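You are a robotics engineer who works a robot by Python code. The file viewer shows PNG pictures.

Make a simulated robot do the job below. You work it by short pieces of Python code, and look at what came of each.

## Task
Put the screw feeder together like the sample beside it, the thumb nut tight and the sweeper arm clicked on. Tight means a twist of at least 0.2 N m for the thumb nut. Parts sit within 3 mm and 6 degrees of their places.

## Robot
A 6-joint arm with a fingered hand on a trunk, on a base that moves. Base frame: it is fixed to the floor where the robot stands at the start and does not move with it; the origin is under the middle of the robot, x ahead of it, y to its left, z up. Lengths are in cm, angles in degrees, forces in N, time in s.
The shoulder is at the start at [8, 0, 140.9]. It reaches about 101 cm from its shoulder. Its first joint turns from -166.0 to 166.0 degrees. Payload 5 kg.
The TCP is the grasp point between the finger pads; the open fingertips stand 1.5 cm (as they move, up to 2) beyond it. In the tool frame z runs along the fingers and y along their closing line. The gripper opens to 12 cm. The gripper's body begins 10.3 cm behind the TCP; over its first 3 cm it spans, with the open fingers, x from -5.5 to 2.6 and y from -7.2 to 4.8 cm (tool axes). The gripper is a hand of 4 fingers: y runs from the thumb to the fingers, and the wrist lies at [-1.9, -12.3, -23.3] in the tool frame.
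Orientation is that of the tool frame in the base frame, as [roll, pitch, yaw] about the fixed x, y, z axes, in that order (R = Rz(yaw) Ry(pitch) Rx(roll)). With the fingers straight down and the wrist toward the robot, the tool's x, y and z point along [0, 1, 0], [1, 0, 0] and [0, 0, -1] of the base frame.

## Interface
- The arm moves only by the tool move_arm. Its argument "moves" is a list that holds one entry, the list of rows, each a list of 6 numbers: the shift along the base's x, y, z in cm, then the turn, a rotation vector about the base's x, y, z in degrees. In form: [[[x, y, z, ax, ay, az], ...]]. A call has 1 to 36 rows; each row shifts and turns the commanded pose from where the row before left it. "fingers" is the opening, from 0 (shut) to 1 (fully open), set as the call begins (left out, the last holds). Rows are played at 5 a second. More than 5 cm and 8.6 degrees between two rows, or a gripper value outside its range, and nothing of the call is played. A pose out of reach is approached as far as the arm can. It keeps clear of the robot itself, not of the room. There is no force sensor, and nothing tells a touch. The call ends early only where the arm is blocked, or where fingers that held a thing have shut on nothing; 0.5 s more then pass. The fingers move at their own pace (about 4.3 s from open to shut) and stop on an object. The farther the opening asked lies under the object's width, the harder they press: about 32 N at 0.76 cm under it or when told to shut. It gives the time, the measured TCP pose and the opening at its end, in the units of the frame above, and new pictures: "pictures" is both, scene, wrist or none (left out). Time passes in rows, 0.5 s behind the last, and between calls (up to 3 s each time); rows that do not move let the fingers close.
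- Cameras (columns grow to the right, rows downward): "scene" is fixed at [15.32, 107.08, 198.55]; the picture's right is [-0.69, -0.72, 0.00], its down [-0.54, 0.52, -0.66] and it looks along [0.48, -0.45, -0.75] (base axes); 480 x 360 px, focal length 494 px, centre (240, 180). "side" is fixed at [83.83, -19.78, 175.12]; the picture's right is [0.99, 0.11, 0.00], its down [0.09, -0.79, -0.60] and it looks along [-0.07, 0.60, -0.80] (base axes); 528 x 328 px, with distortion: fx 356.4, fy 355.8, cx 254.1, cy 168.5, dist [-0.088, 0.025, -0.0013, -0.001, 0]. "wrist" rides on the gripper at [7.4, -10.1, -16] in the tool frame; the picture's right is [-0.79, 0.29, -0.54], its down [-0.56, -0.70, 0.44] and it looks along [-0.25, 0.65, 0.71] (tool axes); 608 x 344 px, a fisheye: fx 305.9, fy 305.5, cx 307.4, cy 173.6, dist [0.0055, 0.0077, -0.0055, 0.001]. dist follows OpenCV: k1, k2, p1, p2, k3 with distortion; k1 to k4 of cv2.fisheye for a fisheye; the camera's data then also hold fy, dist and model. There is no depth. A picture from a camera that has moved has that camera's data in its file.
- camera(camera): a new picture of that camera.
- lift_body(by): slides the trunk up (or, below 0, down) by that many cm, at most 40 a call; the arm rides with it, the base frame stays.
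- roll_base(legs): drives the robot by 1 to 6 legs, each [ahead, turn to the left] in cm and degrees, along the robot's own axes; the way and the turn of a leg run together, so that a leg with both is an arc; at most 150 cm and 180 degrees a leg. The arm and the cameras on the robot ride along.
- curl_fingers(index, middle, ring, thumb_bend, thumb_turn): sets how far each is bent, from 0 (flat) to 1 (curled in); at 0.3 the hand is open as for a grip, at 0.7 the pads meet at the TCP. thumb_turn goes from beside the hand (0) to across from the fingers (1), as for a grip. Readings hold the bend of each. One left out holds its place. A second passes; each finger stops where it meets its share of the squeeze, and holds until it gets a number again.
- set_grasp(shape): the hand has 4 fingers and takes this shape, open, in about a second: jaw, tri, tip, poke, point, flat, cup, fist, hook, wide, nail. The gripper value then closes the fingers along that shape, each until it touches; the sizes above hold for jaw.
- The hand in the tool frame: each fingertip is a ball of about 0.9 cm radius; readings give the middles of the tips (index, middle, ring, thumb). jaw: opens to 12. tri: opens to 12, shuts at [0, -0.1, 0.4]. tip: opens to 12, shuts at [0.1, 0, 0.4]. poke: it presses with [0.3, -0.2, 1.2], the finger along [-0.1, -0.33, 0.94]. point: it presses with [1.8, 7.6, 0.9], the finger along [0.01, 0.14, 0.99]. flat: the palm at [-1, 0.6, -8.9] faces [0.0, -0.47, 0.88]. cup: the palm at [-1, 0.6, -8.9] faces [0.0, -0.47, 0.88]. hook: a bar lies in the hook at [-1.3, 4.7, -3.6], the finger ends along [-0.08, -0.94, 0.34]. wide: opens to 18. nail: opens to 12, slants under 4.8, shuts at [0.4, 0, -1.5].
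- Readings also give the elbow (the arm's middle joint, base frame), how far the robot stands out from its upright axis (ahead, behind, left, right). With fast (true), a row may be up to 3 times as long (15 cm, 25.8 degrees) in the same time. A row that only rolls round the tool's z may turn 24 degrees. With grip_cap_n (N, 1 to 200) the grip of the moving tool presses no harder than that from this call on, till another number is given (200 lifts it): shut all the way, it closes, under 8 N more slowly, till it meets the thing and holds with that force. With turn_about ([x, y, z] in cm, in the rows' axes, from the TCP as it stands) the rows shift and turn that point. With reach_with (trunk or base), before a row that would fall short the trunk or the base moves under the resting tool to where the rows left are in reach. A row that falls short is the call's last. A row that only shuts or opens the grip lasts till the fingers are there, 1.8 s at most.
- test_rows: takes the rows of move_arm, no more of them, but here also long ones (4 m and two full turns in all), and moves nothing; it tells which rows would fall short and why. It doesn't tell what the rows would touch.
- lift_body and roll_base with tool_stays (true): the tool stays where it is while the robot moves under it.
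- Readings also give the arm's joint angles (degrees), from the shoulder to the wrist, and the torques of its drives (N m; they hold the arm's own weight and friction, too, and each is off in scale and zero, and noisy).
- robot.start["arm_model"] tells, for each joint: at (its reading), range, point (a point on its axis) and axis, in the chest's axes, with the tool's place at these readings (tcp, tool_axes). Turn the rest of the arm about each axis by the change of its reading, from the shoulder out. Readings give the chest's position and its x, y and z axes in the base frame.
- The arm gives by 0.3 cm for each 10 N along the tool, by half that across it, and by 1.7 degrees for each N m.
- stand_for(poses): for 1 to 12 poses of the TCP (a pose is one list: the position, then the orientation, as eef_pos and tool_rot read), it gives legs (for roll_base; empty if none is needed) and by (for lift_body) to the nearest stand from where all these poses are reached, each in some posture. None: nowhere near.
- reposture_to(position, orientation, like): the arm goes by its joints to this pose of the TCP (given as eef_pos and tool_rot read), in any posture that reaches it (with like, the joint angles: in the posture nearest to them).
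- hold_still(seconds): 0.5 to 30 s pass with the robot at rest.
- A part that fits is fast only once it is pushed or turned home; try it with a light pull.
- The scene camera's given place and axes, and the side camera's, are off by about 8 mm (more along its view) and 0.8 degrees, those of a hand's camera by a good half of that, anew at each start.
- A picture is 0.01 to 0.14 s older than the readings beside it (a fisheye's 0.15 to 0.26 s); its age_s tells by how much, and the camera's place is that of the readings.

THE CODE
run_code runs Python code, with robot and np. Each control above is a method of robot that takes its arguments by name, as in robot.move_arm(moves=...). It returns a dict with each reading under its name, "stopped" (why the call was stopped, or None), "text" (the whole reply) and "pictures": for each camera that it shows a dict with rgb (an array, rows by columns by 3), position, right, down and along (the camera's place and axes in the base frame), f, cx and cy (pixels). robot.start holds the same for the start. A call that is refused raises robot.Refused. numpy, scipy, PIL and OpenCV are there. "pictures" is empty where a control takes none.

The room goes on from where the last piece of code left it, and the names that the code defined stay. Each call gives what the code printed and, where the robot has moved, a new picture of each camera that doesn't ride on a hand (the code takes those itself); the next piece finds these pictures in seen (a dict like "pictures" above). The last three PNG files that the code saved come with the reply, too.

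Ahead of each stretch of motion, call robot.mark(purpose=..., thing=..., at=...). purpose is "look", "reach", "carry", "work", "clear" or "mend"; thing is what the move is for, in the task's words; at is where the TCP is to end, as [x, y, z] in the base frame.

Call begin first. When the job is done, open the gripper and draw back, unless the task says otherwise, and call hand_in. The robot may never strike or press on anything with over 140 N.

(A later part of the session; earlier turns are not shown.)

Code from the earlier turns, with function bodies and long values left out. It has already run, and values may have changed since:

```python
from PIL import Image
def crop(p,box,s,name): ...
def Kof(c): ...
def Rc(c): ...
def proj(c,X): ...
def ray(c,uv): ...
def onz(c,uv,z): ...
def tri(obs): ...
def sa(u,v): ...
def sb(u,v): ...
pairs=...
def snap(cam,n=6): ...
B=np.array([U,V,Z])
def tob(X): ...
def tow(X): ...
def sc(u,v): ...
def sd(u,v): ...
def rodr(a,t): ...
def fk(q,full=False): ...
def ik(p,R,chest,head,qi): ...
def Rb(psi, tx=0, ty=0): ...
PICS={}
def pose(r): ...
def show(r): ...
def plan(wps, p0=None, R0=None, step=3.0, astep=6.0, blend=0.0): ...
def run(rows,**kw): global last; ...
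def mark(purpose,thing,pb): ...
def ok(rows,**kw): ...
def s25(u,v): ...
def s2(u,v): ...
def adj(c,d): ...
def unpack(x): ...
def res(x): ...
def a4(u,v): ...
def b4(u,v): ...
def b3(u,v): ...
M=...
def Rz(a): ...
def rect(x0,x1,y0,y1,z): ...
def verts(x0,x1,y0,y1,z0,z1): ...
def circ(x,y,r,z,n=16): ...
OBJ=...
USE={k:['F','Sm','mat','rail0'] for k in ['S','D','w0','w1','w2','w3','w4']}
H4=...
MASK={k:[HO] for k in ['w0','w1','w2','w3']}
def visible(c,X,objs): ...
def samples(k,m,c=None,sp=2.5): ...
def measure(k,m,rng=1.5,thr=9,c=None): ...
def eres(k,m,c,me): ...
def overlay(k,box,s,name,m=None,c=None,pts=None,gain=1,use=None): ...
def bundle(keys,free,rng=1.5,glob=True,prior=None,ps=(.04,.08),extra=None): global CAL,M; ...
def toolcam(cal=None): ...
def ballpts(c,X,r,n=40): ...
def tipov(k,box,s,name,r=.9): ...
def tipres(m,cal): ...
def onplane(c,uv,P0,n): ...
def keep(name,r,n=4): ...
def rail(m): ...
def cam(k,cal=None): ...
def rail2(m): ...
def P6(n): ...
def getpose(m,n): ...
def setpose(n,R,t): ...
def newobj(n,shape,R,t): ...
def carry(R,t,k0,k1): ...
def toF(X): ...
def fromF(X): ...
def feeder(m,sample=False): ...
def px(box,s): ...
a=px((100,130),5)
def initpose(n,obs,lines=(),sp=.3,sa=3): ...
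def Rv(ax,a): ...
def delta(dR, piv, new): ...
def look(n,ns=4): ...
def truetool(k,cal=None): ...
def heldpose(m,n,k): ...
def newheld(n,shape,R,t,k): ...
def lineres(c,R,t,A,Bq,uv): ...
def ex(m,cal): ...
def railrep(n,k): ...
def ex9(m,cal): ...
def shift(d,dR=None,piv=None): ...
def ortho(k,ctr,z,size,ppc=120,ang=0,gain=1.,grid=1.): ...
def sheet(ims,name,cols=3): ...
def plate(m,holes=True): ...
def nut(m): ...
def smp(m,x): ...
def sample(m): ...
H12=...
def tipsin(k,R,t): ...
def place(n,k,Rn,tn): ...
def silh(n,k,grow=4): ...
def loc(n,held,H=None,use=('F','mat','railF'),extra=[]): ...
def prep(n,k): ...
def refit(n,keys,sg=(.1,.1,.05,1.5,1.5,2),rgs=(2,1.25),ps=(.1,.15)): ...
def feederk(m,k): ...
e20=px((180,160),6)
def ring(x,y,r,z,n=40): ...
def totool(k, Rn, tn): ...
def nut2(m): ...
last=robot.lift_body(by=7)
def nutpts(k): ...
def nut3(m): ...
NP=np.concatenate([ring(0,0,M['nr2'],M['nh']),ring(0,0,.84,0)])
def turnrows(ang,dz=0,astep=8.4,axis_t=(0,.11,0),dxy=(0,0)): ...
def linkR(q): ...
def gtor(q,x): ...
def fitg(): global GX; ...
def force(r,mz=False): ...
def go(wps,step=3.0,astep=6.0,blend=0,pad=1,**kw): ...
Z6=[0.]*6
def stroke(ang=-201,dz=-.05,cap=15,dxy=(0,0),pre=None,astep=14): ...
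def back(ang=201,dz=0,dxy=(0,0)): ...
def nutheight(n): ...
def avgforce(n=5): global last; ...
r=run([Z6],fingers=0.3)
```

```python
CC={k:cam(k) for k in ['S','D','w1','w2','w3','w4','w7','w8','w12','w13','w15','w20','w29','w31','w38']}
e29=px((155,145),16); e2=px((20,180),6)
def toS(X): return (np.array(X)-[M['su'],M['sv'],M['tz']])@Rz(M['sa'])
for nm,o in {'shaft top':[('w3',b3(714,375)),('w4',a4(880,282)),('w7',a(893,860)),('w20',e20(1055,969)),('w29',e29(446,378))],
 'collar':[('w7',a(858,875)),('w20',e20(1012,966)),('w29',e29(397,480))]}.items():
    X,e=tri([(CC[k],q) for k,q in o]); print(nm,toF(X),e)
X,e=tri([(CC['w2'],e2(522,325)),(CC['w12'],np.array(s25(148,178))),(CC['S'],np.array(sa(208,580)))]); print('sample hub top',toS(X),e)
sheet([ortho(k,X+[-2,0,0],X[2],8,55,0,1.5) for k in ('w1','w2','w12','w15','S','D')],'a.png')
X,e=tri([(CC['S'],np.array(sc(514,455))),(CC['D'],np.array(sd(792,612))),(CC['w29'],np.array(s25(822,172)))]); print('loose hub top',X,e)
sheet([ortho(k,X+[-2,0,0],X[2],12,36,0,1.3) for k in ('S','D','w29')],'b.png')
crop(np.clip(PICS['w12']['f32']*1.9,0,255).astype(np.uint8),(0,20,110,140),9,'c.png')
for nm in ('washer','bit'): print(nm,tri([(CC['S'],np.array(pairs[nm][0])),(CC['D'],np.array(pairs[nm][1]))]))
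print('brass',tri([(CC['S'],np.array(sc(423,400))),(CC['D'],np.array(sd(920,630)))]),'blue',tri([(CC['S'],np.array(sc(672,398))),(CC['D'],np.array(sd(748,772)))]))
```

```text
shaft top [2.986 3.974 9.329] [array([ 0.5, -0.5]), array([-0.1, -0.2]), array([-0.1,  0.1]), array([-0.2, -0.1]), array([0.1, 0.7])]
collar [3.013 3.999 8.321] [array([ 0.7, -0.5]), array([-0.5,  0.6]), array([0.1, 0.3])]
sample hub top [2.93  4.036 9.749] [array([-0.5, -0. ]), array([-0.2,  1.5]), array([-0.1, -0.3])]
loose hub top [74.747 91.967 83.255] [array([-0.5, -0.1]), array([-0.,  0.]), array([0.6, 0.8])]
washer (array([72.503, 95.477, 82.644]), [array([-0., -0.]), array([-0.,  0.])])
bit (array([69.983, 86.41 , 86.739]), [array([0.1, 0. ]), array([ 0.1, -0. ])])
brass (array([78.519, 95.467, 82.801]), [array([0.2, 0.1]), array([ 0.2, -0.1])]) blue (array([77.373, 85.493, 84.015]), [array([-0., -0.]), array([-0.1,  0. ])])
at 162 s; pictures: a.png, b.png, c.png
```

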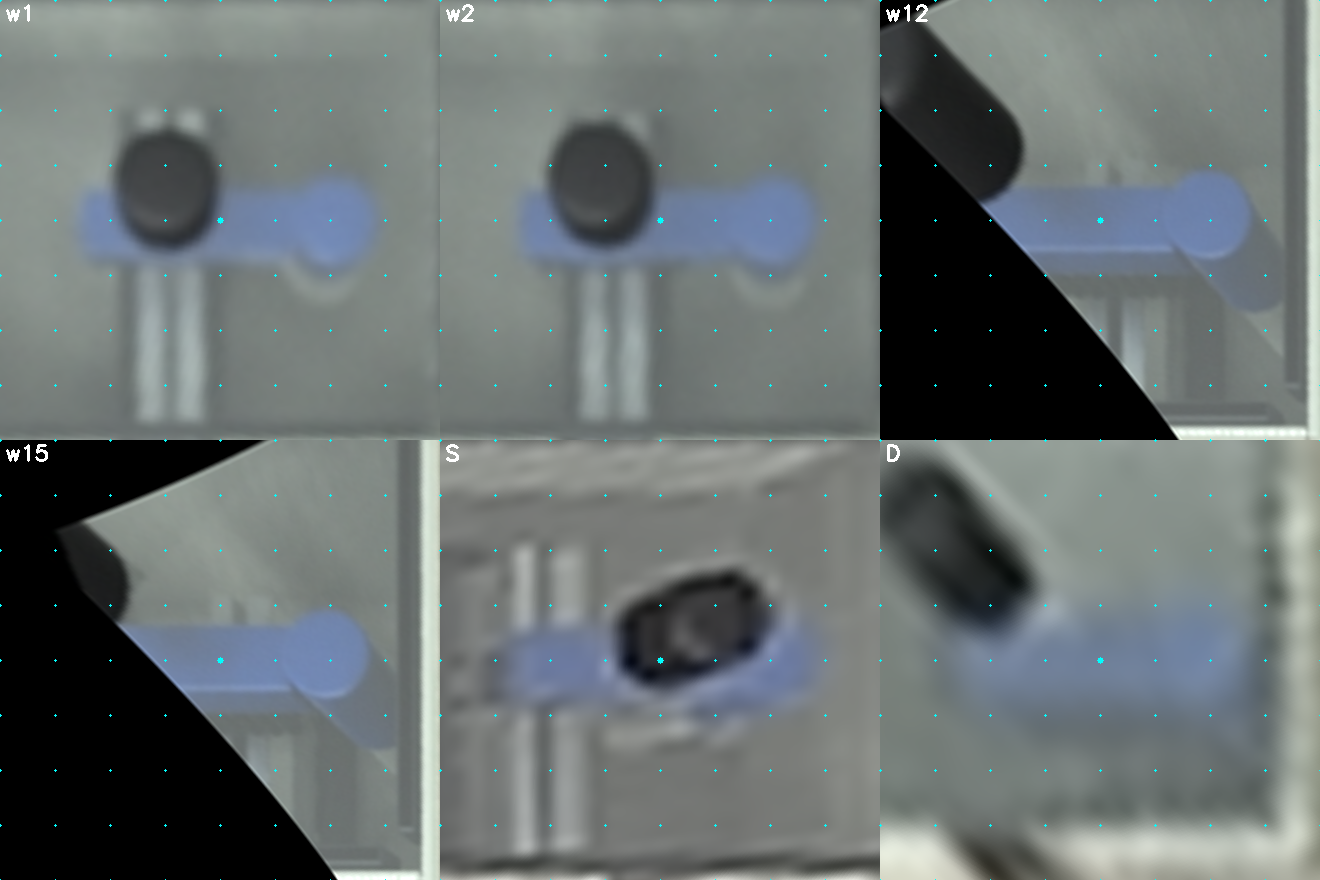

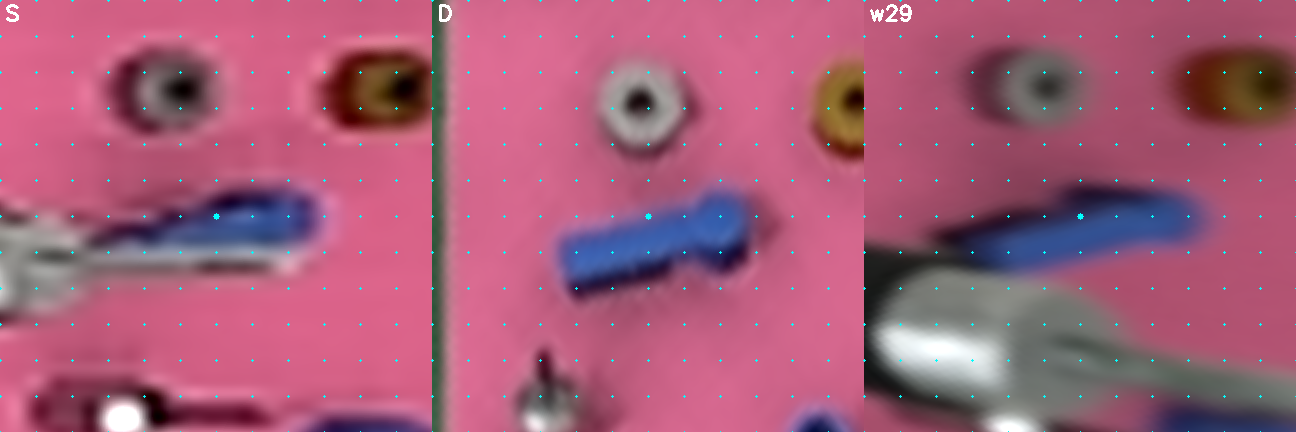

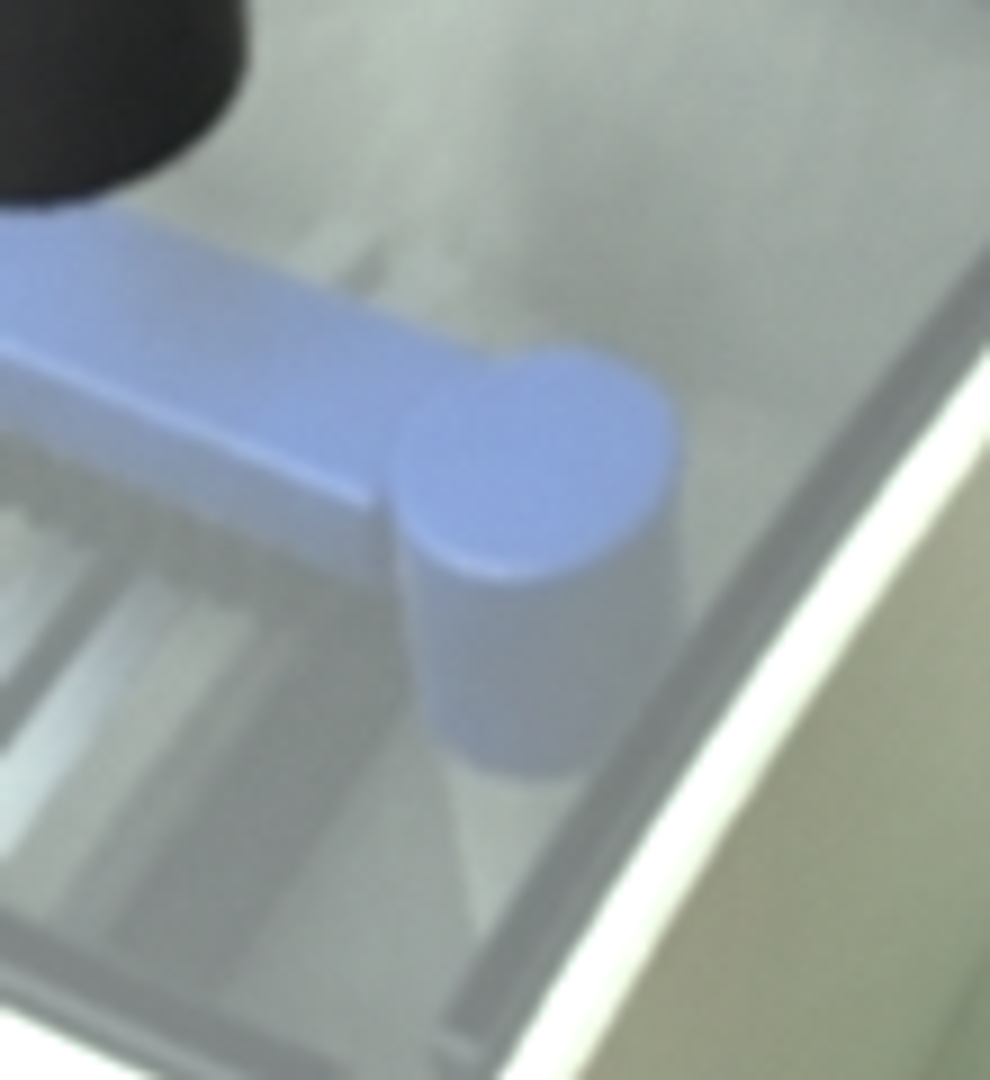

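```python
pb=tob(pose(last)[0])
r=go([(pb+[0,-.2,4],Rb(73)),([44,88,101.5],Rb(82))],step=2.2,blend=1,pad=0)
A0=np.array([74.75,91.97,M['tz']]); AA=16.
mark('reach','sweeper arm',A0+Rz(AA)@[-.9,0,1.6])
last=robot.set_grasp(shape='tip'); show(last)
tg=A0+Rz(AA)@[-.9,0,6.0]
r=go([([66,88.5,101.5],Rb(100)),(tg+[-.5,-.3,8],Rb(105)),(tg,Rb(106))],step=2.2,blend=2,fingers=0.19)
look(43); MASK['w43']=[H12]; USE['w43']=[]
crop(PICS['w43'],(0,0,608,344),2.5,'a.png'); crop(PICS['S43'],(190,45,280,135),11,'b.png'); crop(PICS['D43'],(345,240,435,328),11,'c.png')
```

```text
every row is in reach
t 164.7 tcp_b [ 43.946  88.011 101.45 ] psi 81.90 z [ 0.     0.003 -1.   ] w 3.74 stop None
   q [-53.2, -7.6, 0.0, 122.5, -8.9, -78.8, 13.3] tq [-2.96, 12.62, -1.42, 10.03, -0.26, 1.45, 0.11] chest [57.3, -0.09, 154.84]
   tips [[1.08, 2.72, 0.53], [-1.1, 2.73, 0.51], [-3.29, -0.84, -6.44], [-0.1, -2.83, 0.32]] [0.58, 0.58, 0.95, 0.57, 1.0]
   force [ 0.01  1.19 -1.36 -0.05  0.05]
t 165.6 tcp_b [ 43.939  88.004 101.45 ] psi 81.90 z [ 0.     0.003 -1.   ] w 11.45 stop None
   q [-53.2, -7.6, 0.0, 122.5, -8.9, -78.8, 13.4] tq [-2.15, 13.3, -1.17, 10.04, -0.11, 1.21, 0.01] chest [57.29, -0.11, 154.84]
   tips [[0.09, 6.72, 0.32], [-1.14, -0.31, -5.33], [-3.29, -0.84, -6.44], [0.03, -6.86, 0.27]] [0.31, 0.91, 0.95, 0.3, 0.97]
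every row is in reach
t 170.3 tcp_b [73.957 91.702 88.06 ] psi 105.90 z [-0.003 -0.003 -1.   ] w 2.34 stop None
   q [-5.3, 14.6, 0.0, 73.3, 32.8, -69.6, -64.2] tq [-2.55, 24.68, -0.91, 9.24, 1.0, 0.39, -0.02] chest [57.31, -0.11, 154.84]
   tips [[0.09, 1.97, 0.51], [-1.13, -0.43, -5.51], [-3.29, -0.77, -6.6], [-0.02, -2.09, 0.32]] [0.62, 0.93, 0.95, 0.62, 1.0]
   force [ 0.12  0.52 -0.99  0.08  0.05]
he [  7.271  -9.905 -15.937] [  34.932  -47.98  -140.486]
at 170 s; pictures: scene, side, a.png, b.png, c.png
```

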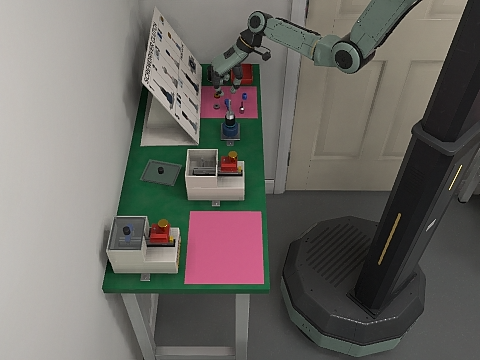

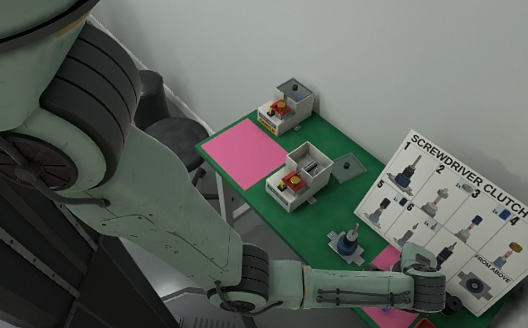

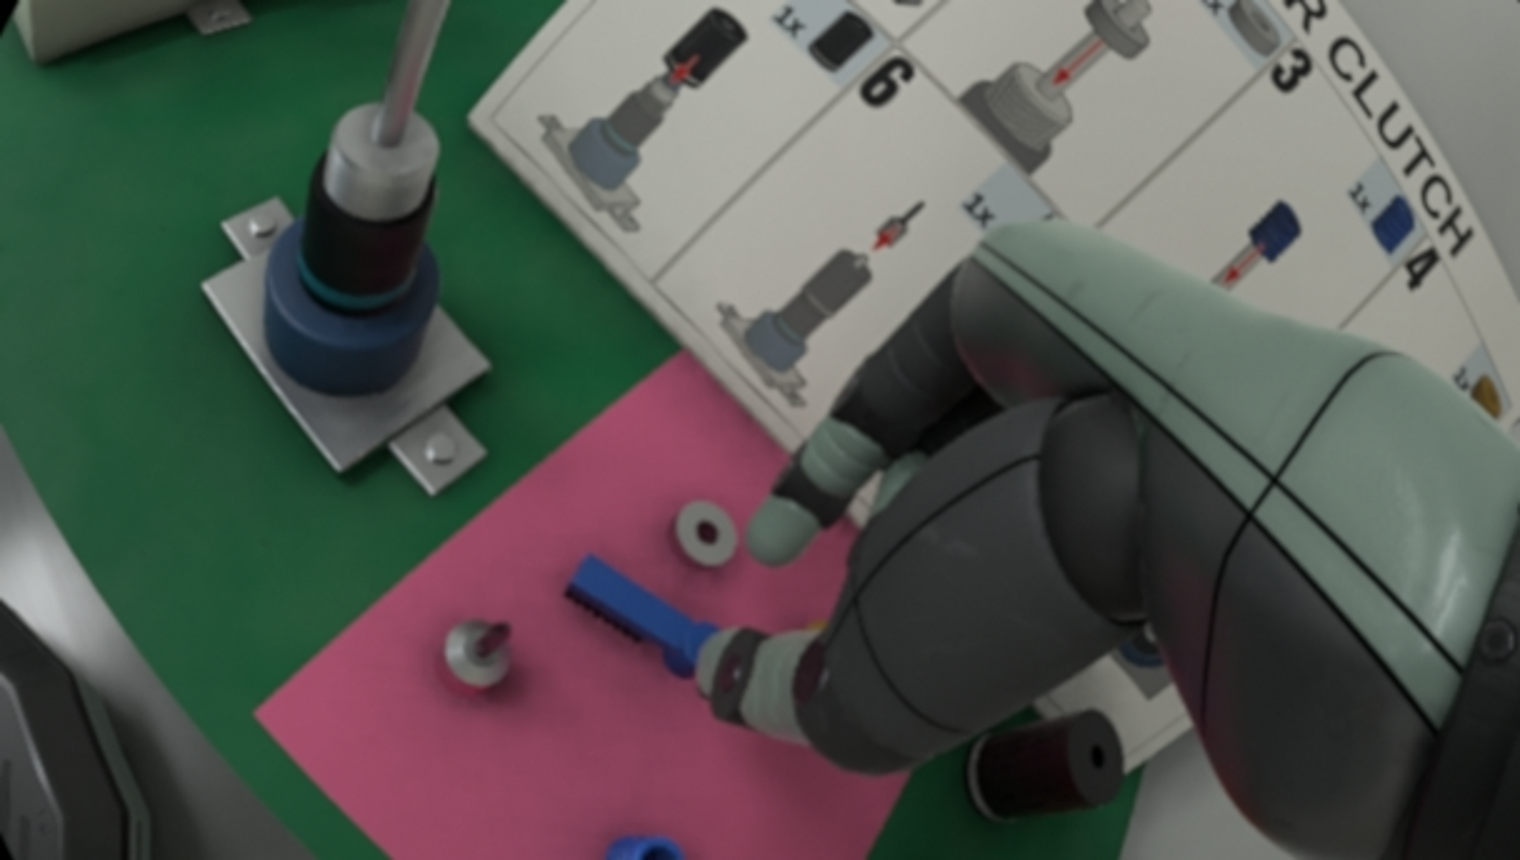

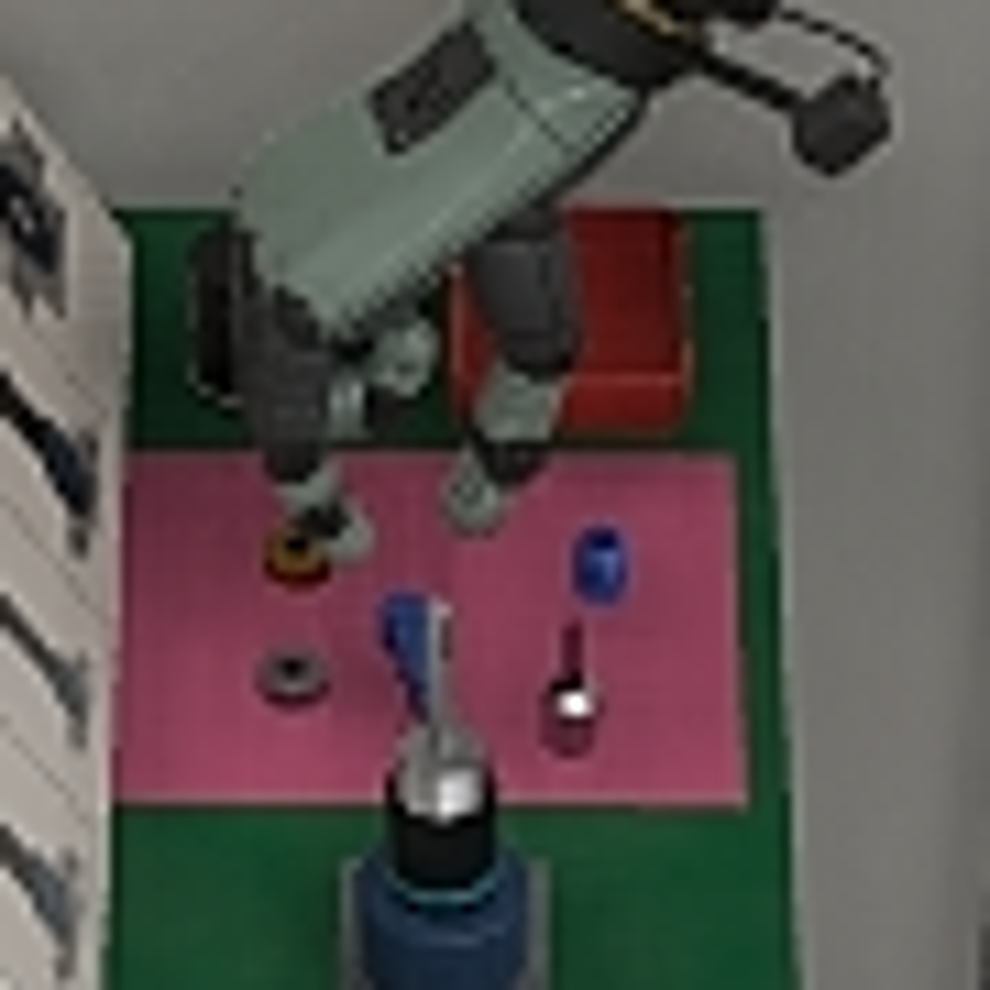

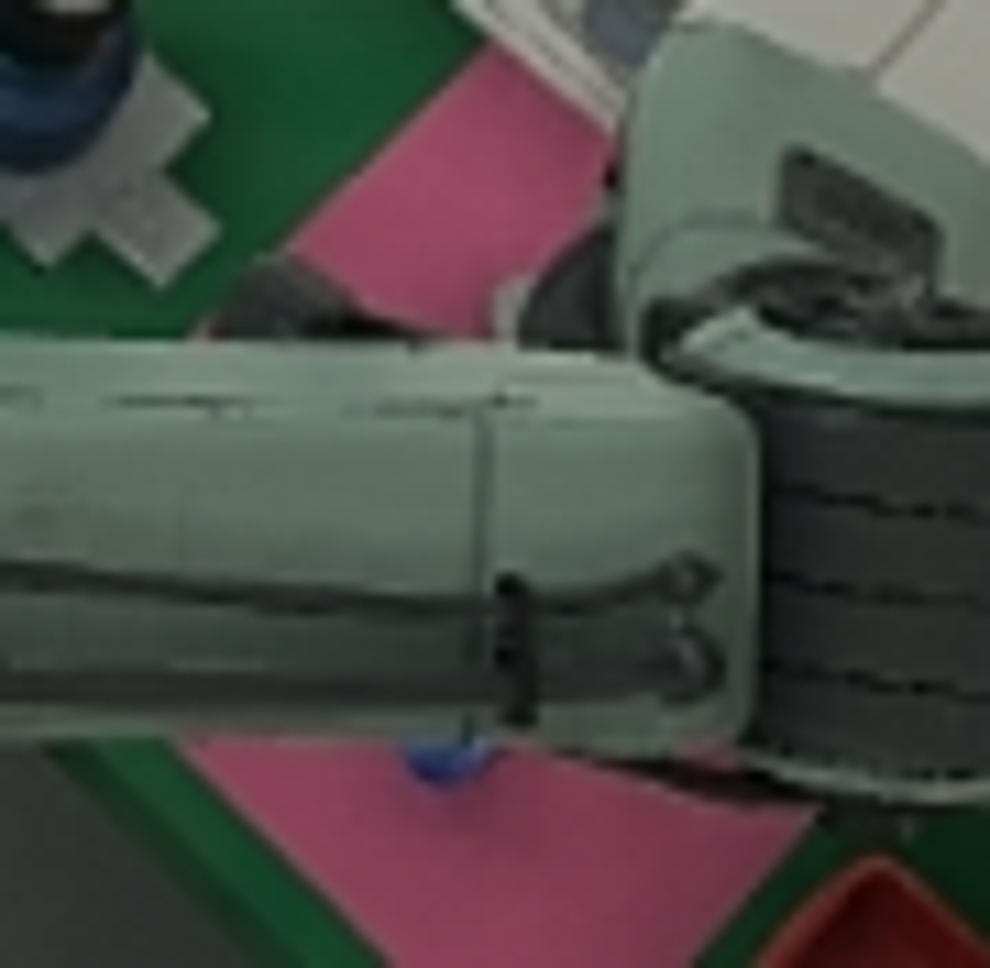

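```python
print(USE); print(H12)
Image.fromarray(PICS['w43']['rgb']).resize((1520,860),Image.BICUBIC).save('a.png')
Image.fromarray(PICS['S43']['rgb']).resize((1440,1080),Image.BICUBIC).save('b.png')
Image.fromarray(PICS['D43']['rgb']).resize((1584,984),Image.BICUBIC).save('c.png')
```

```text
{'S': ['F', 'Sm', 'mat', 'rail0', 'pl0', 'nut0', 'nutS', 'plS'], 'D': ['F', 'Sm', 'mat', 'rail0', 'pl0', 'nut0', 'nutS', 'plS'], 'w0': ['F', 'Sm', 'mat', 'rail0'], 'w1': ['F', 'Sm', 'mat', 'rail0', 'pl0', 'nutS', 'plS'], 'w2': ['F', 'Sm', 'mat', 'rail0', 'pl0', 'nutS', 'plS'], 'w3': ['F', 'Sm', 'mat', 'rail0', 'pl0', 'nut0'], 'w4': ['F', 'Sm', 'mat', 'rail0', 'nut0'], 'S4': [], 'w5': ['F', 'mat', 'rail0', 'nut0'], 'S5': ['rail0'], 'w6': ['F', 'mat', 'rail0'], 'S6': ['rail0'], 'w7': ['F', 'mat', 'rh_', 'pl0'], 'S7': ['F', 'r7'], 'D7': ['F', 'r7'], 'w8': ['F', 'mat', 'rh_'], 'S8': ['F', 'r8'], 'D8': ['F', 'r8'], 'w9': ['F', 'mat', 'r9'], 'S9': ['F'], 'D9': ['F'], 'w10': ['F', 'mat', 'r9'], 'S10': ['F'], 'D10': ['F'], 'w11': ['F', 'mat', 'railF'], 'S11': ['F'], 'D11': ['F'], 'w12': ['Sm', 'pl0'], 'S12': ['F'], 'D12': ['F'], 'w13': ['Sm', 'pl0'], 'S13': ['F'], 'D13': ['F'], 'w14': ['Sm', 'pl0'], 'S14': ['F'], 'D14': ['F'], 'w15': ['Sm', 'ph'], 'S15': ['ph'], 'D15': ['ph'], 'w16': ['F', 'mat', 'railF', 'ph'], 'S16': ['F'], 'D16': ['F'], 'w17': ['F', 'mat', 'railF', 'ph'], 'S17': ['F'], 'D17': ['F'], 'w18': ['F', 'mat', 'railF', 'ph'], 'S18': ['F'], 'D18': ['F'], 'w19': ['F', 'mat', 'railF', 'ph'], 'S19': ['F'], 'D19': ['F'], 'w20': ['F', 'mat', 'railF', 'plF'], 'S20': ['F'], 'D20': ['F'], 'w21': ['F', 'railF', 'plF', 'nut0'], 'S21': ['plF'], 'D21': ['plF'], 'w22': ['F', 'railF', 'plF', 'nut0'], 'S22': ['F'], 'D22': ['F'], 'w23': ['F', 'railF', 'plF', 'nut0'], 'S23': ['F'], 'D23': ['F'],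 'w24': ['F', 'mat', 'railF', 'plF', 'nh_'], 'S24': ['F'], 'D24': ['F'], 'w24n': ['nh_'], 'w25': ['F', 'mat', 'railF', 'plF', 'nh_'], 'S25': ['F'], 'D25': ['F'], 'w26': ['F', 'mat', 'railF', 'plF', 'nh_'], 'S26': ['F'], 'D26': ['F'], 'w27': ['F', 'mat', 'railF', 'plF', 'Sm', 'nh_'], 'S27': ['F'], 'D27': ['F'], 'w28': ['F', 'mat', 'railF', 'plF', 'Sm', 'nh_'], 'S28': ['F'], 'D28': ['F'], 'w29': ['F', 'mat', 'railF', 'plF', 'nh_'], 'S29': ['F'], 'D29': ['F'], 'w30': ['F', 'mat', 'railF', 'plF', 'nutF'], 'S30': ['F'], 'D30': ['F'], 'w31': ['F', 'mat', 'railF', 'plF', 'nutF'], 'S31': ['F'], 'D31': ['F'], 'w32': ['F', 'mat', 'railF', 'plF', 'nutF'], 'S32': ['F'], 'D32': ['F'], 'w32n': ['nutF'], 'w33': ['F', 'mat', 'railF', 'plF', 'nutF'], 'S33': ['F'], 'D33': ['F'], 'w33n': ['nutF'], 'w34': ['F', 'mat', 'railF', 'plF', 'nutF'], 'S34': ['F'], 'D34': ['F'], 'w34n': ['nutF'], 'w35': ['F', 'mat', 'railF', 'plF', 'nutF'], 'S35': ['F'], 'D35': ['F'], 'w35n': ['nutF'], 'w36': ['F', 'mat', 'railF', 'plF', 'nutF'], 'S36': ['F'], 'D36': ['F'], 'w36n': ['nutF'], 'w37': ['F', 'mat', 'railF', 'plF', 'nutF'], 'S37': ['F'], 'D37': ['F'], 'w37n': ['nutF'], 'w38': ['F', 'mat', 'railF', 'plF', 'nutF'], 'S38': ['F'], 'D38': ['F'], 'w39': ['F', 'mat', 'railF', 'plF', 'nutF'], 'S39': ['F'], 'D39': ['F'], 'w40': ['F', 'mat'], 'S40': ['F'], 'D40': ['F'], 'w41': ['F', 'mat'], 'S41': ['F'], 'D41': ['F'], 'w42': ['F', 'mat', 'railF', 'plF', 'nutF'], 'S42': ['F'], 'D42': ['F'], 'w43': [], 'S43': ['F'], 'D43': ['F']}
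[[608.  344. ]
 [512.  344. ]
 [456.  256. ]
 [400.  296. ]
 [352.  312. ]
 [294.  292. ]
 [276.8 272. ]
 [282.  250. ]
 [316.  244. ]
 [284.8 212. ]
 [300.  172. ]
 [332.  132. ]
 [400.   84. ]
 [440.   88. ]
 [500.  120. ]
 [560.  134. ]
 [608.  172. ]]
at 170 s; pictures: a.png, b.png, c.png
```

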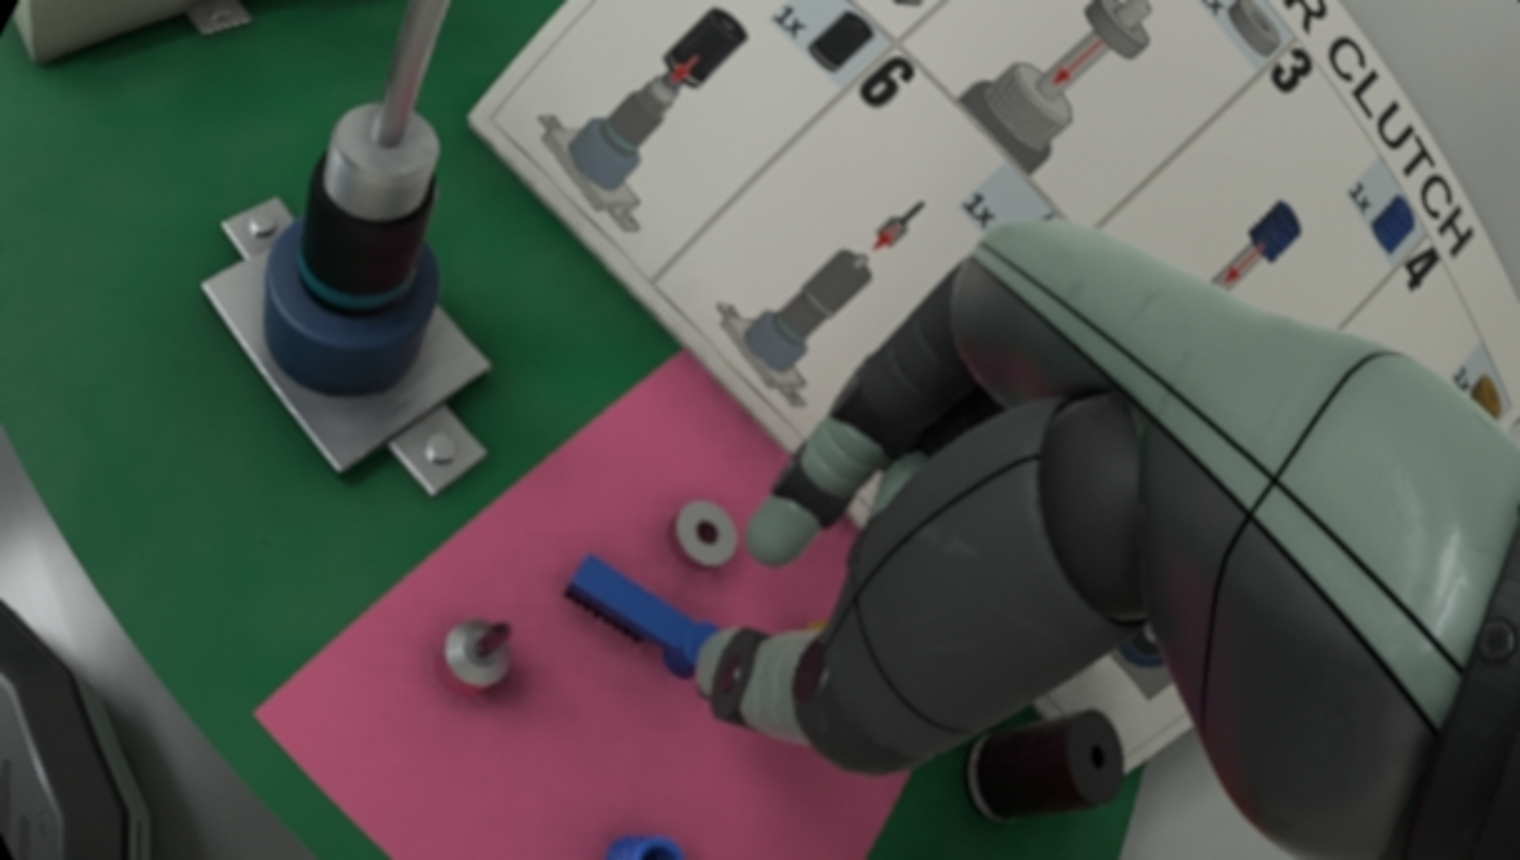

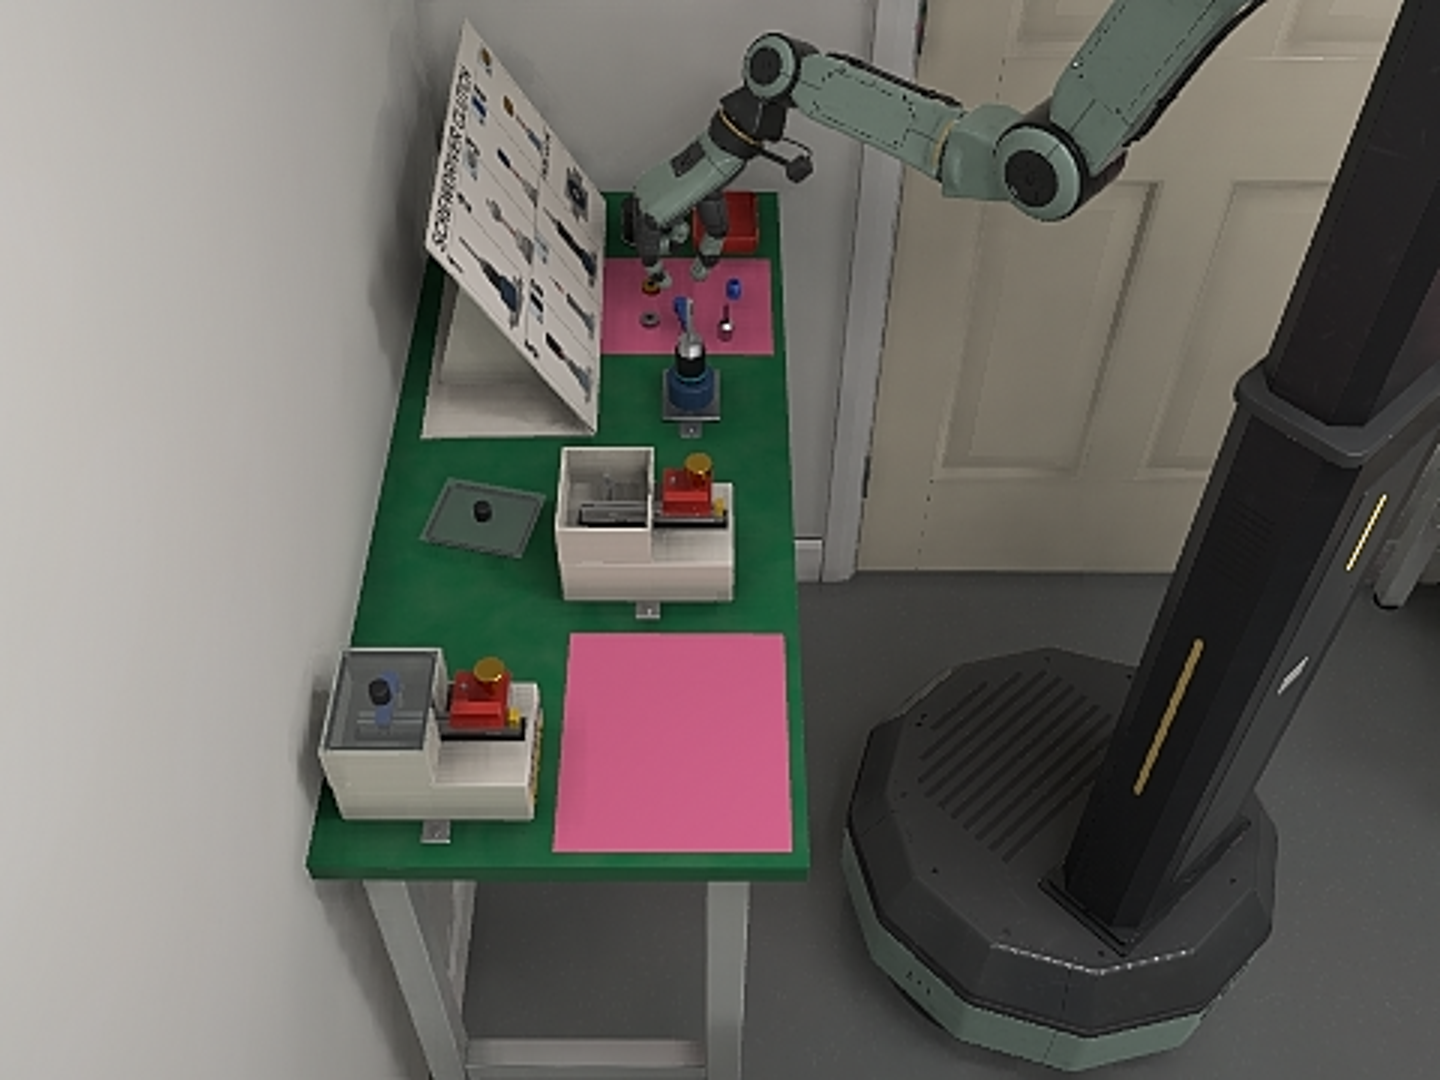

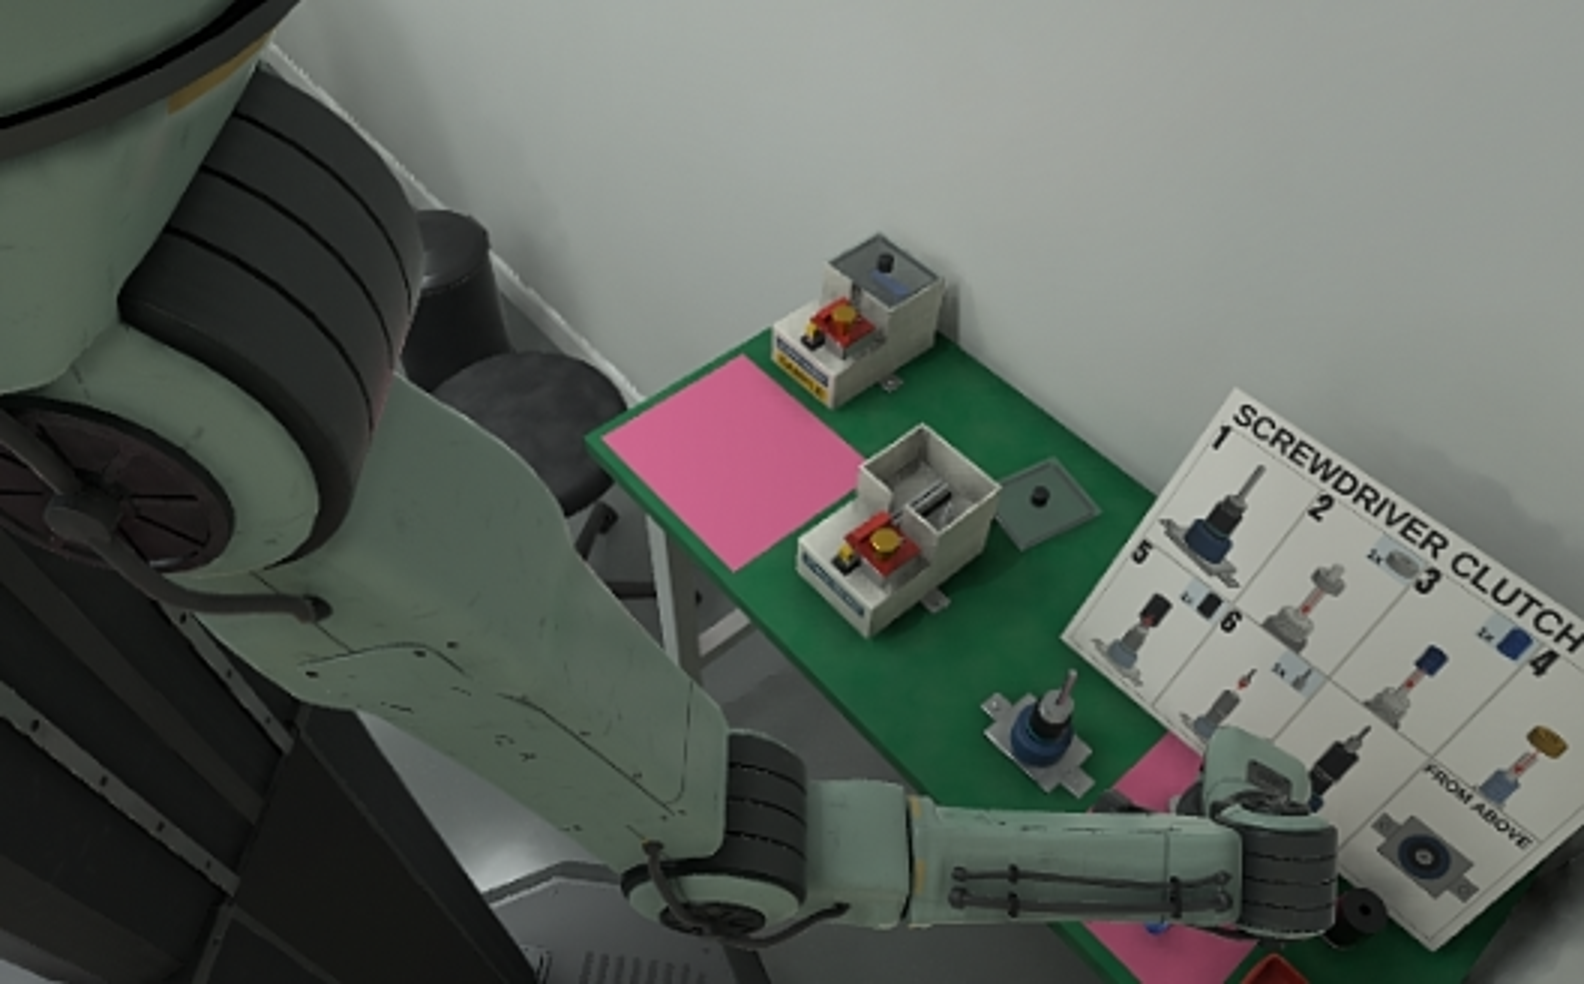

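```python
print([k for k in PICS if k[0]=='w'])
box=(215,205,305,280)
crop(np.clip(PICS['w43']['f32']*1.5,0,255).astype(np.uint8),box,12,'a.png')
c=cam('w43')
for uv in [(590,556),(572,581),(703,640)]:
    print(onz(c,s25(*uv),83.35))
print(onz(c,s25(254,714),82.08))
```

```text
['w0', 'w1', 'w2', 'w3', 'w4', 'w5', 'w6', 'w7', 'w8', 'w9', 'w10', 'w11', 'w12', 'w13', 'w14', 'w15', 'w16', 'w17', 'w18', 'w19', 'w20', 'w21', 'w22', 'w23', 'w24', 'w24n', 'w25', 'w26', 'w27', 'w28', 'w29', 'w30', 'w31', 'w32', 'w32n', 'w33', 'w33n', 'w34', 'w34n', 'w35', 'w35n', 'w36', 'w36n', 'w37', 'w37n', 'w38', 'w39', 'w40', 'w41', 'w42', 'w43']
[70.206 91.254 83.35 ]
[70.361 90.229 83.35 ]
[74.537 92.02  83.35 ]
[66.968 80.912 82.08 ]
at 170 s; pictures: a.png
```

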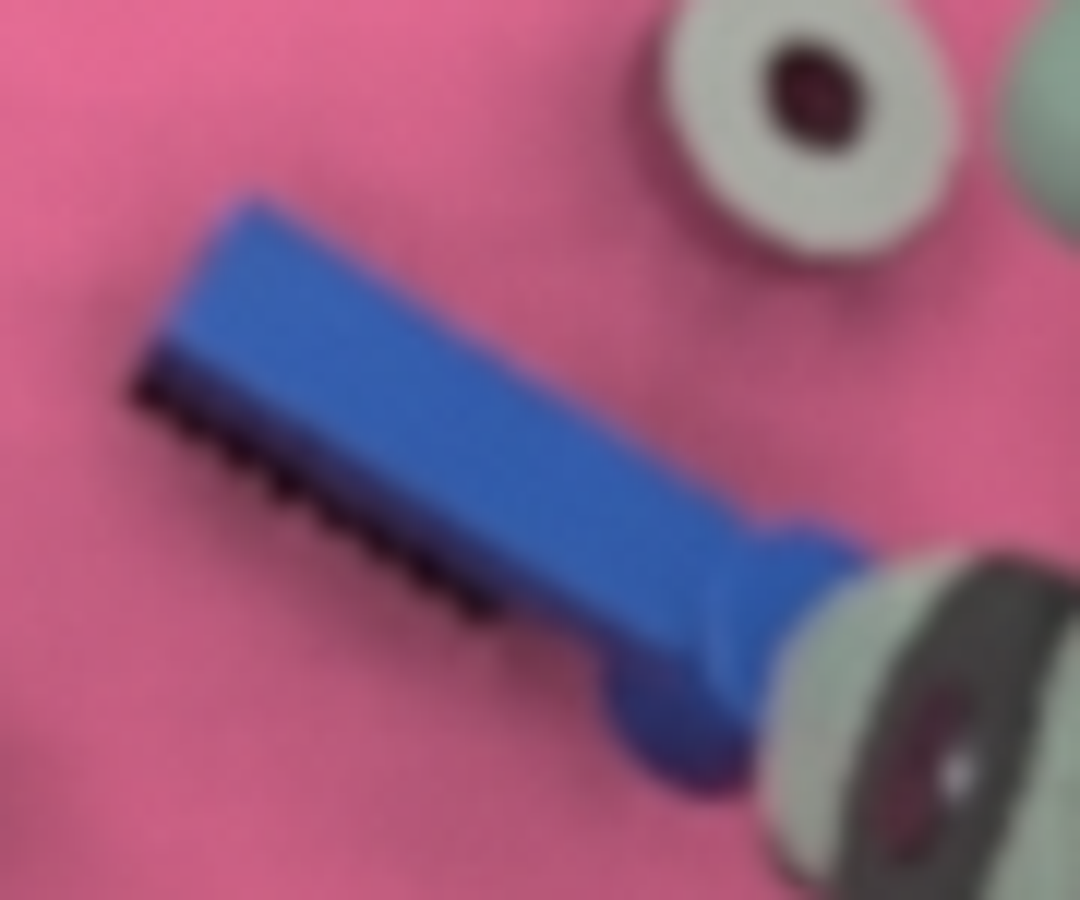

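```python
M.update(ar=.78,ah=1.5,aw=.55,abt=1.3,abb=.7,al=4.5,au=74.62,av=92.0,aa=16.,az=82.08)
def arm(m):
    g=type('o',(),m); x1=-np.sqrt(g.ar**2-g.aw**2)-.15
    E=circ(0,0,g.ar,g.ah,24)
    Eb=[e for e in circ(0,0,g.ar,0,24)][11:22]
    E=E+Eb+[((-g.al,s*g.aw,g.abt),(x1,s*g.aw,g.abt)) for s in(-1,1)]+[((-g.al,-g.aw,g.abt),(-g.al,g.aw,g.abt)),((-1.5,-g.aw,g.abb),(x1,-g.aw,g.abb)),((-g.al,-g.aw,g.abb),(-g.al,-g.aw,g.abt))]
    return np.array(E,float),np.zeros((0,6))
OBJ['arm0']=lambda m,k:(Rz(m['aa']),np.array([m['au'],m['av'],m['az']]))+arm(m)
USE['w43']=['arm0']
overlay('w43',box,12,'a.png',gain=1.5)
```

```text
at 170 s; pictures: a.png
```

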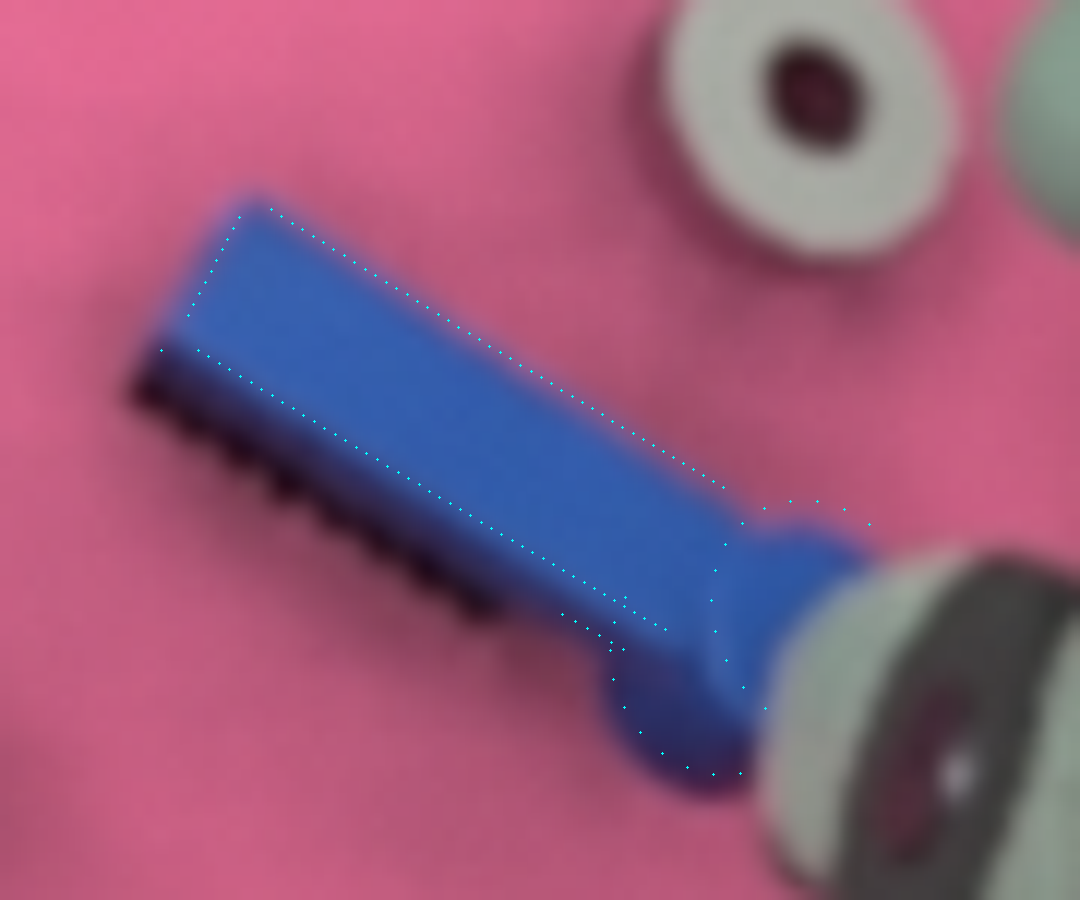

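```python
def arm(m):
    g=type('o',(),m); x1=-np.sqrt(g.ar**2-g.aw**2)-.15
    E=circ(0,0,g.ar,g.ah,32)
    Eb=[e for e in circ(0,0,g.ar,0,32)][18:30]
    E=E+Eb+[((-g.al,s*g.aw,g.abt),(x1,s*g.aw,g.abt)) for s in(-1,1)]+[((-g.al,-g.aw,g.abt),(-g.al,g.aw,g.abt)),((-1.5,-g.aw,g.abb),(x1-.2,-g.aw,g.abb))]
    return np.array(E,float),np.zeros((0,6))
M.update(au=74.68,av=91.88,aa=14.5,al=4.55)
fr=['au','av','aa','ar','ah','aw','abt','al','abb']
pr=dict(ar=(.8,.05),ah=(1.45,.15),aw=(.57,.05),abt=(1.3,.15),al=(4.5,.1),abb=(.7,.1))
for rg in (2,1.25,1.): bundle(['w43'],fr,rg,glob=False,ps=(.001,.001),prior=pr)
overlay('w43',box,12,'a.png',gain=1.5)
for k in ('w40','w41','w42'):
    print(k,tob(PICS[k]['tp']),proj(cam(k),np.array([[74.7,91.9,83]])))
print(tipsin('w43',Rz(M['aa']),np.array([M['au'],M['av'],M['az']])))
```

```text
au=74.671(0.052) av=91.833(0.044) aa=14.186(0.822) ar=0.786(0.029) ah=1.428(0.106) aw=0.576(0.017) abt=1.345(0.100) al=4.568(0.066) abb=0.700(0.100)
w43 [-0.  0.  0. -0. -0.  0.]  n 60 med 0.05
au=74.671(0.052) av=91.834(0.044) aa=14.167(0.826) ar=0.786(0.029) ah=1.433(0.106) aw=0.576(0.017) abt=1.342(0.100) al=4.565(0.067) abb=0.700(0.100)
w43 [-0.  0.  0. -0. -0.  0.]  n 60 med 0.05
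au=74.672(0.052) av=91.834(0.044) aa=14.166(0.826) ar=0.786(0.029) ah=1.433(0.106) aw=0.576(0.017) abt=1.342(0.100) al=4.565(0.067) abb=0.700(0.100)
w43 [-0.  0.  0. -0. -0.  0.]  n 60 med 0.05
w40 [38.099 89.451 93.47 ] [[459.219 372.163]]
w41 [38.027 89.934 93.56 ] [[458.674 373.774]]
w42 [38.192 89.236 93.3  ] [[459.754 369.569]]
true tcp [74.01  91.735 88.043] read [73.957 91.702 88.06 ]
[[-0.818  2.031  5.45 ]
 [ 0.492 -0.319 11.47 ]
 [ 2.665 -0.591 12.554]
 [-0.583 -2.023  5.646]]
at 170 s; pictures: a.png
```

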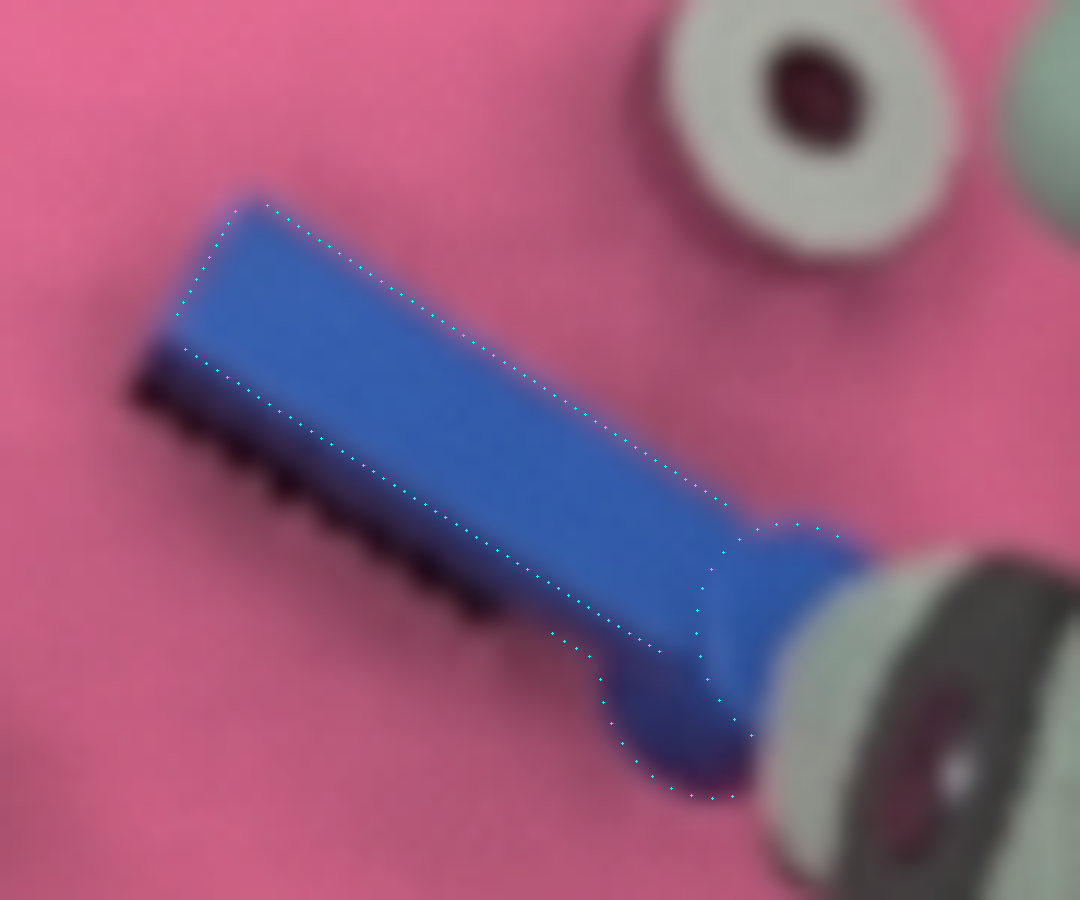

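```python
print('washer',onz(cam('w43'),s25(706,533),82.73))
RA=Rz(M['aa']); tA=np.array([M['au'],M['av'],M['az']])
Rn=B@Rb(90+M['aa']); print(Rn, truetool('w43')[0])
tgt=totool('w43',Rn,tA+RA@[-.87,0,1.52]); print(tgt[0])
```

```text
washer [72.42  95.423 82.73 ]
[[-0.97  -0.245  0.   ]
 [-0.245  0.97   0.   ]
 [ 0.     0.    -1.   ]] [[-0.962 -0.274 -0.002]
 [-0.274  0.962 -0.002]
 [ 0.003 -0.002 -1.   ]]
[73.774 91.59  83.617]
at 170 s; pictures: none, as the robot has not moved
```

```python
mark('reach','sweeper arm',tgt[0])
go([tgt],step=1.2,astep=3,pad=2,fingers=0.16,grip_cap_n=14)
look(44); MASK['w44']=[H12]; USE['w44']=['arm0']
print(tipsin('w44',RA,tA))
overlay('w44',(200,170,350,300),7,'a.png',gain=1.5)
crop(PICS['S44'],(195,70,265,125),14,'b.png')
```

```text
every row is in reach
t 171.9 tcp_b [73.809 91.741 83.53 ] psi 104.00 z [ 0.003  0.004 -1.   ] w 1.71 stop None
   q [-5.6, 14.9, 0.0, 65.2, 34.2, -61.5, -67.1] tq [-2.08, 23.24, -1.45, 8.94, 0.89, 0.39, -0.01] chest [57.29, -0.1, 154.84]
   tips [[0.27, 1.9, 0.49], [-1.13, -0.43, -5.51], [-3.31, -0.76, -6.51], [-0.06, -2.01, 0.35]] [0.63, 0.93, 0.95, 0.65, 1.0]
   force [ 0.39  0.24 -1.15  0.04  0.05]
he [  7.268 -10.108 -16.201] [  34.767  -47.873 -140.712]
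true tcp [73.874 91.709 83.568] read [73.809 91.741 83.53 ]
[[-1.067  1.977  1.003]
 [ 0.306 -0.375  7.001]
 [ 2.481 -0.715  8.007]
 [-0.749 -1.935  1.132]]
at 172 s; pictures: scene, side, a.png, b.png
```

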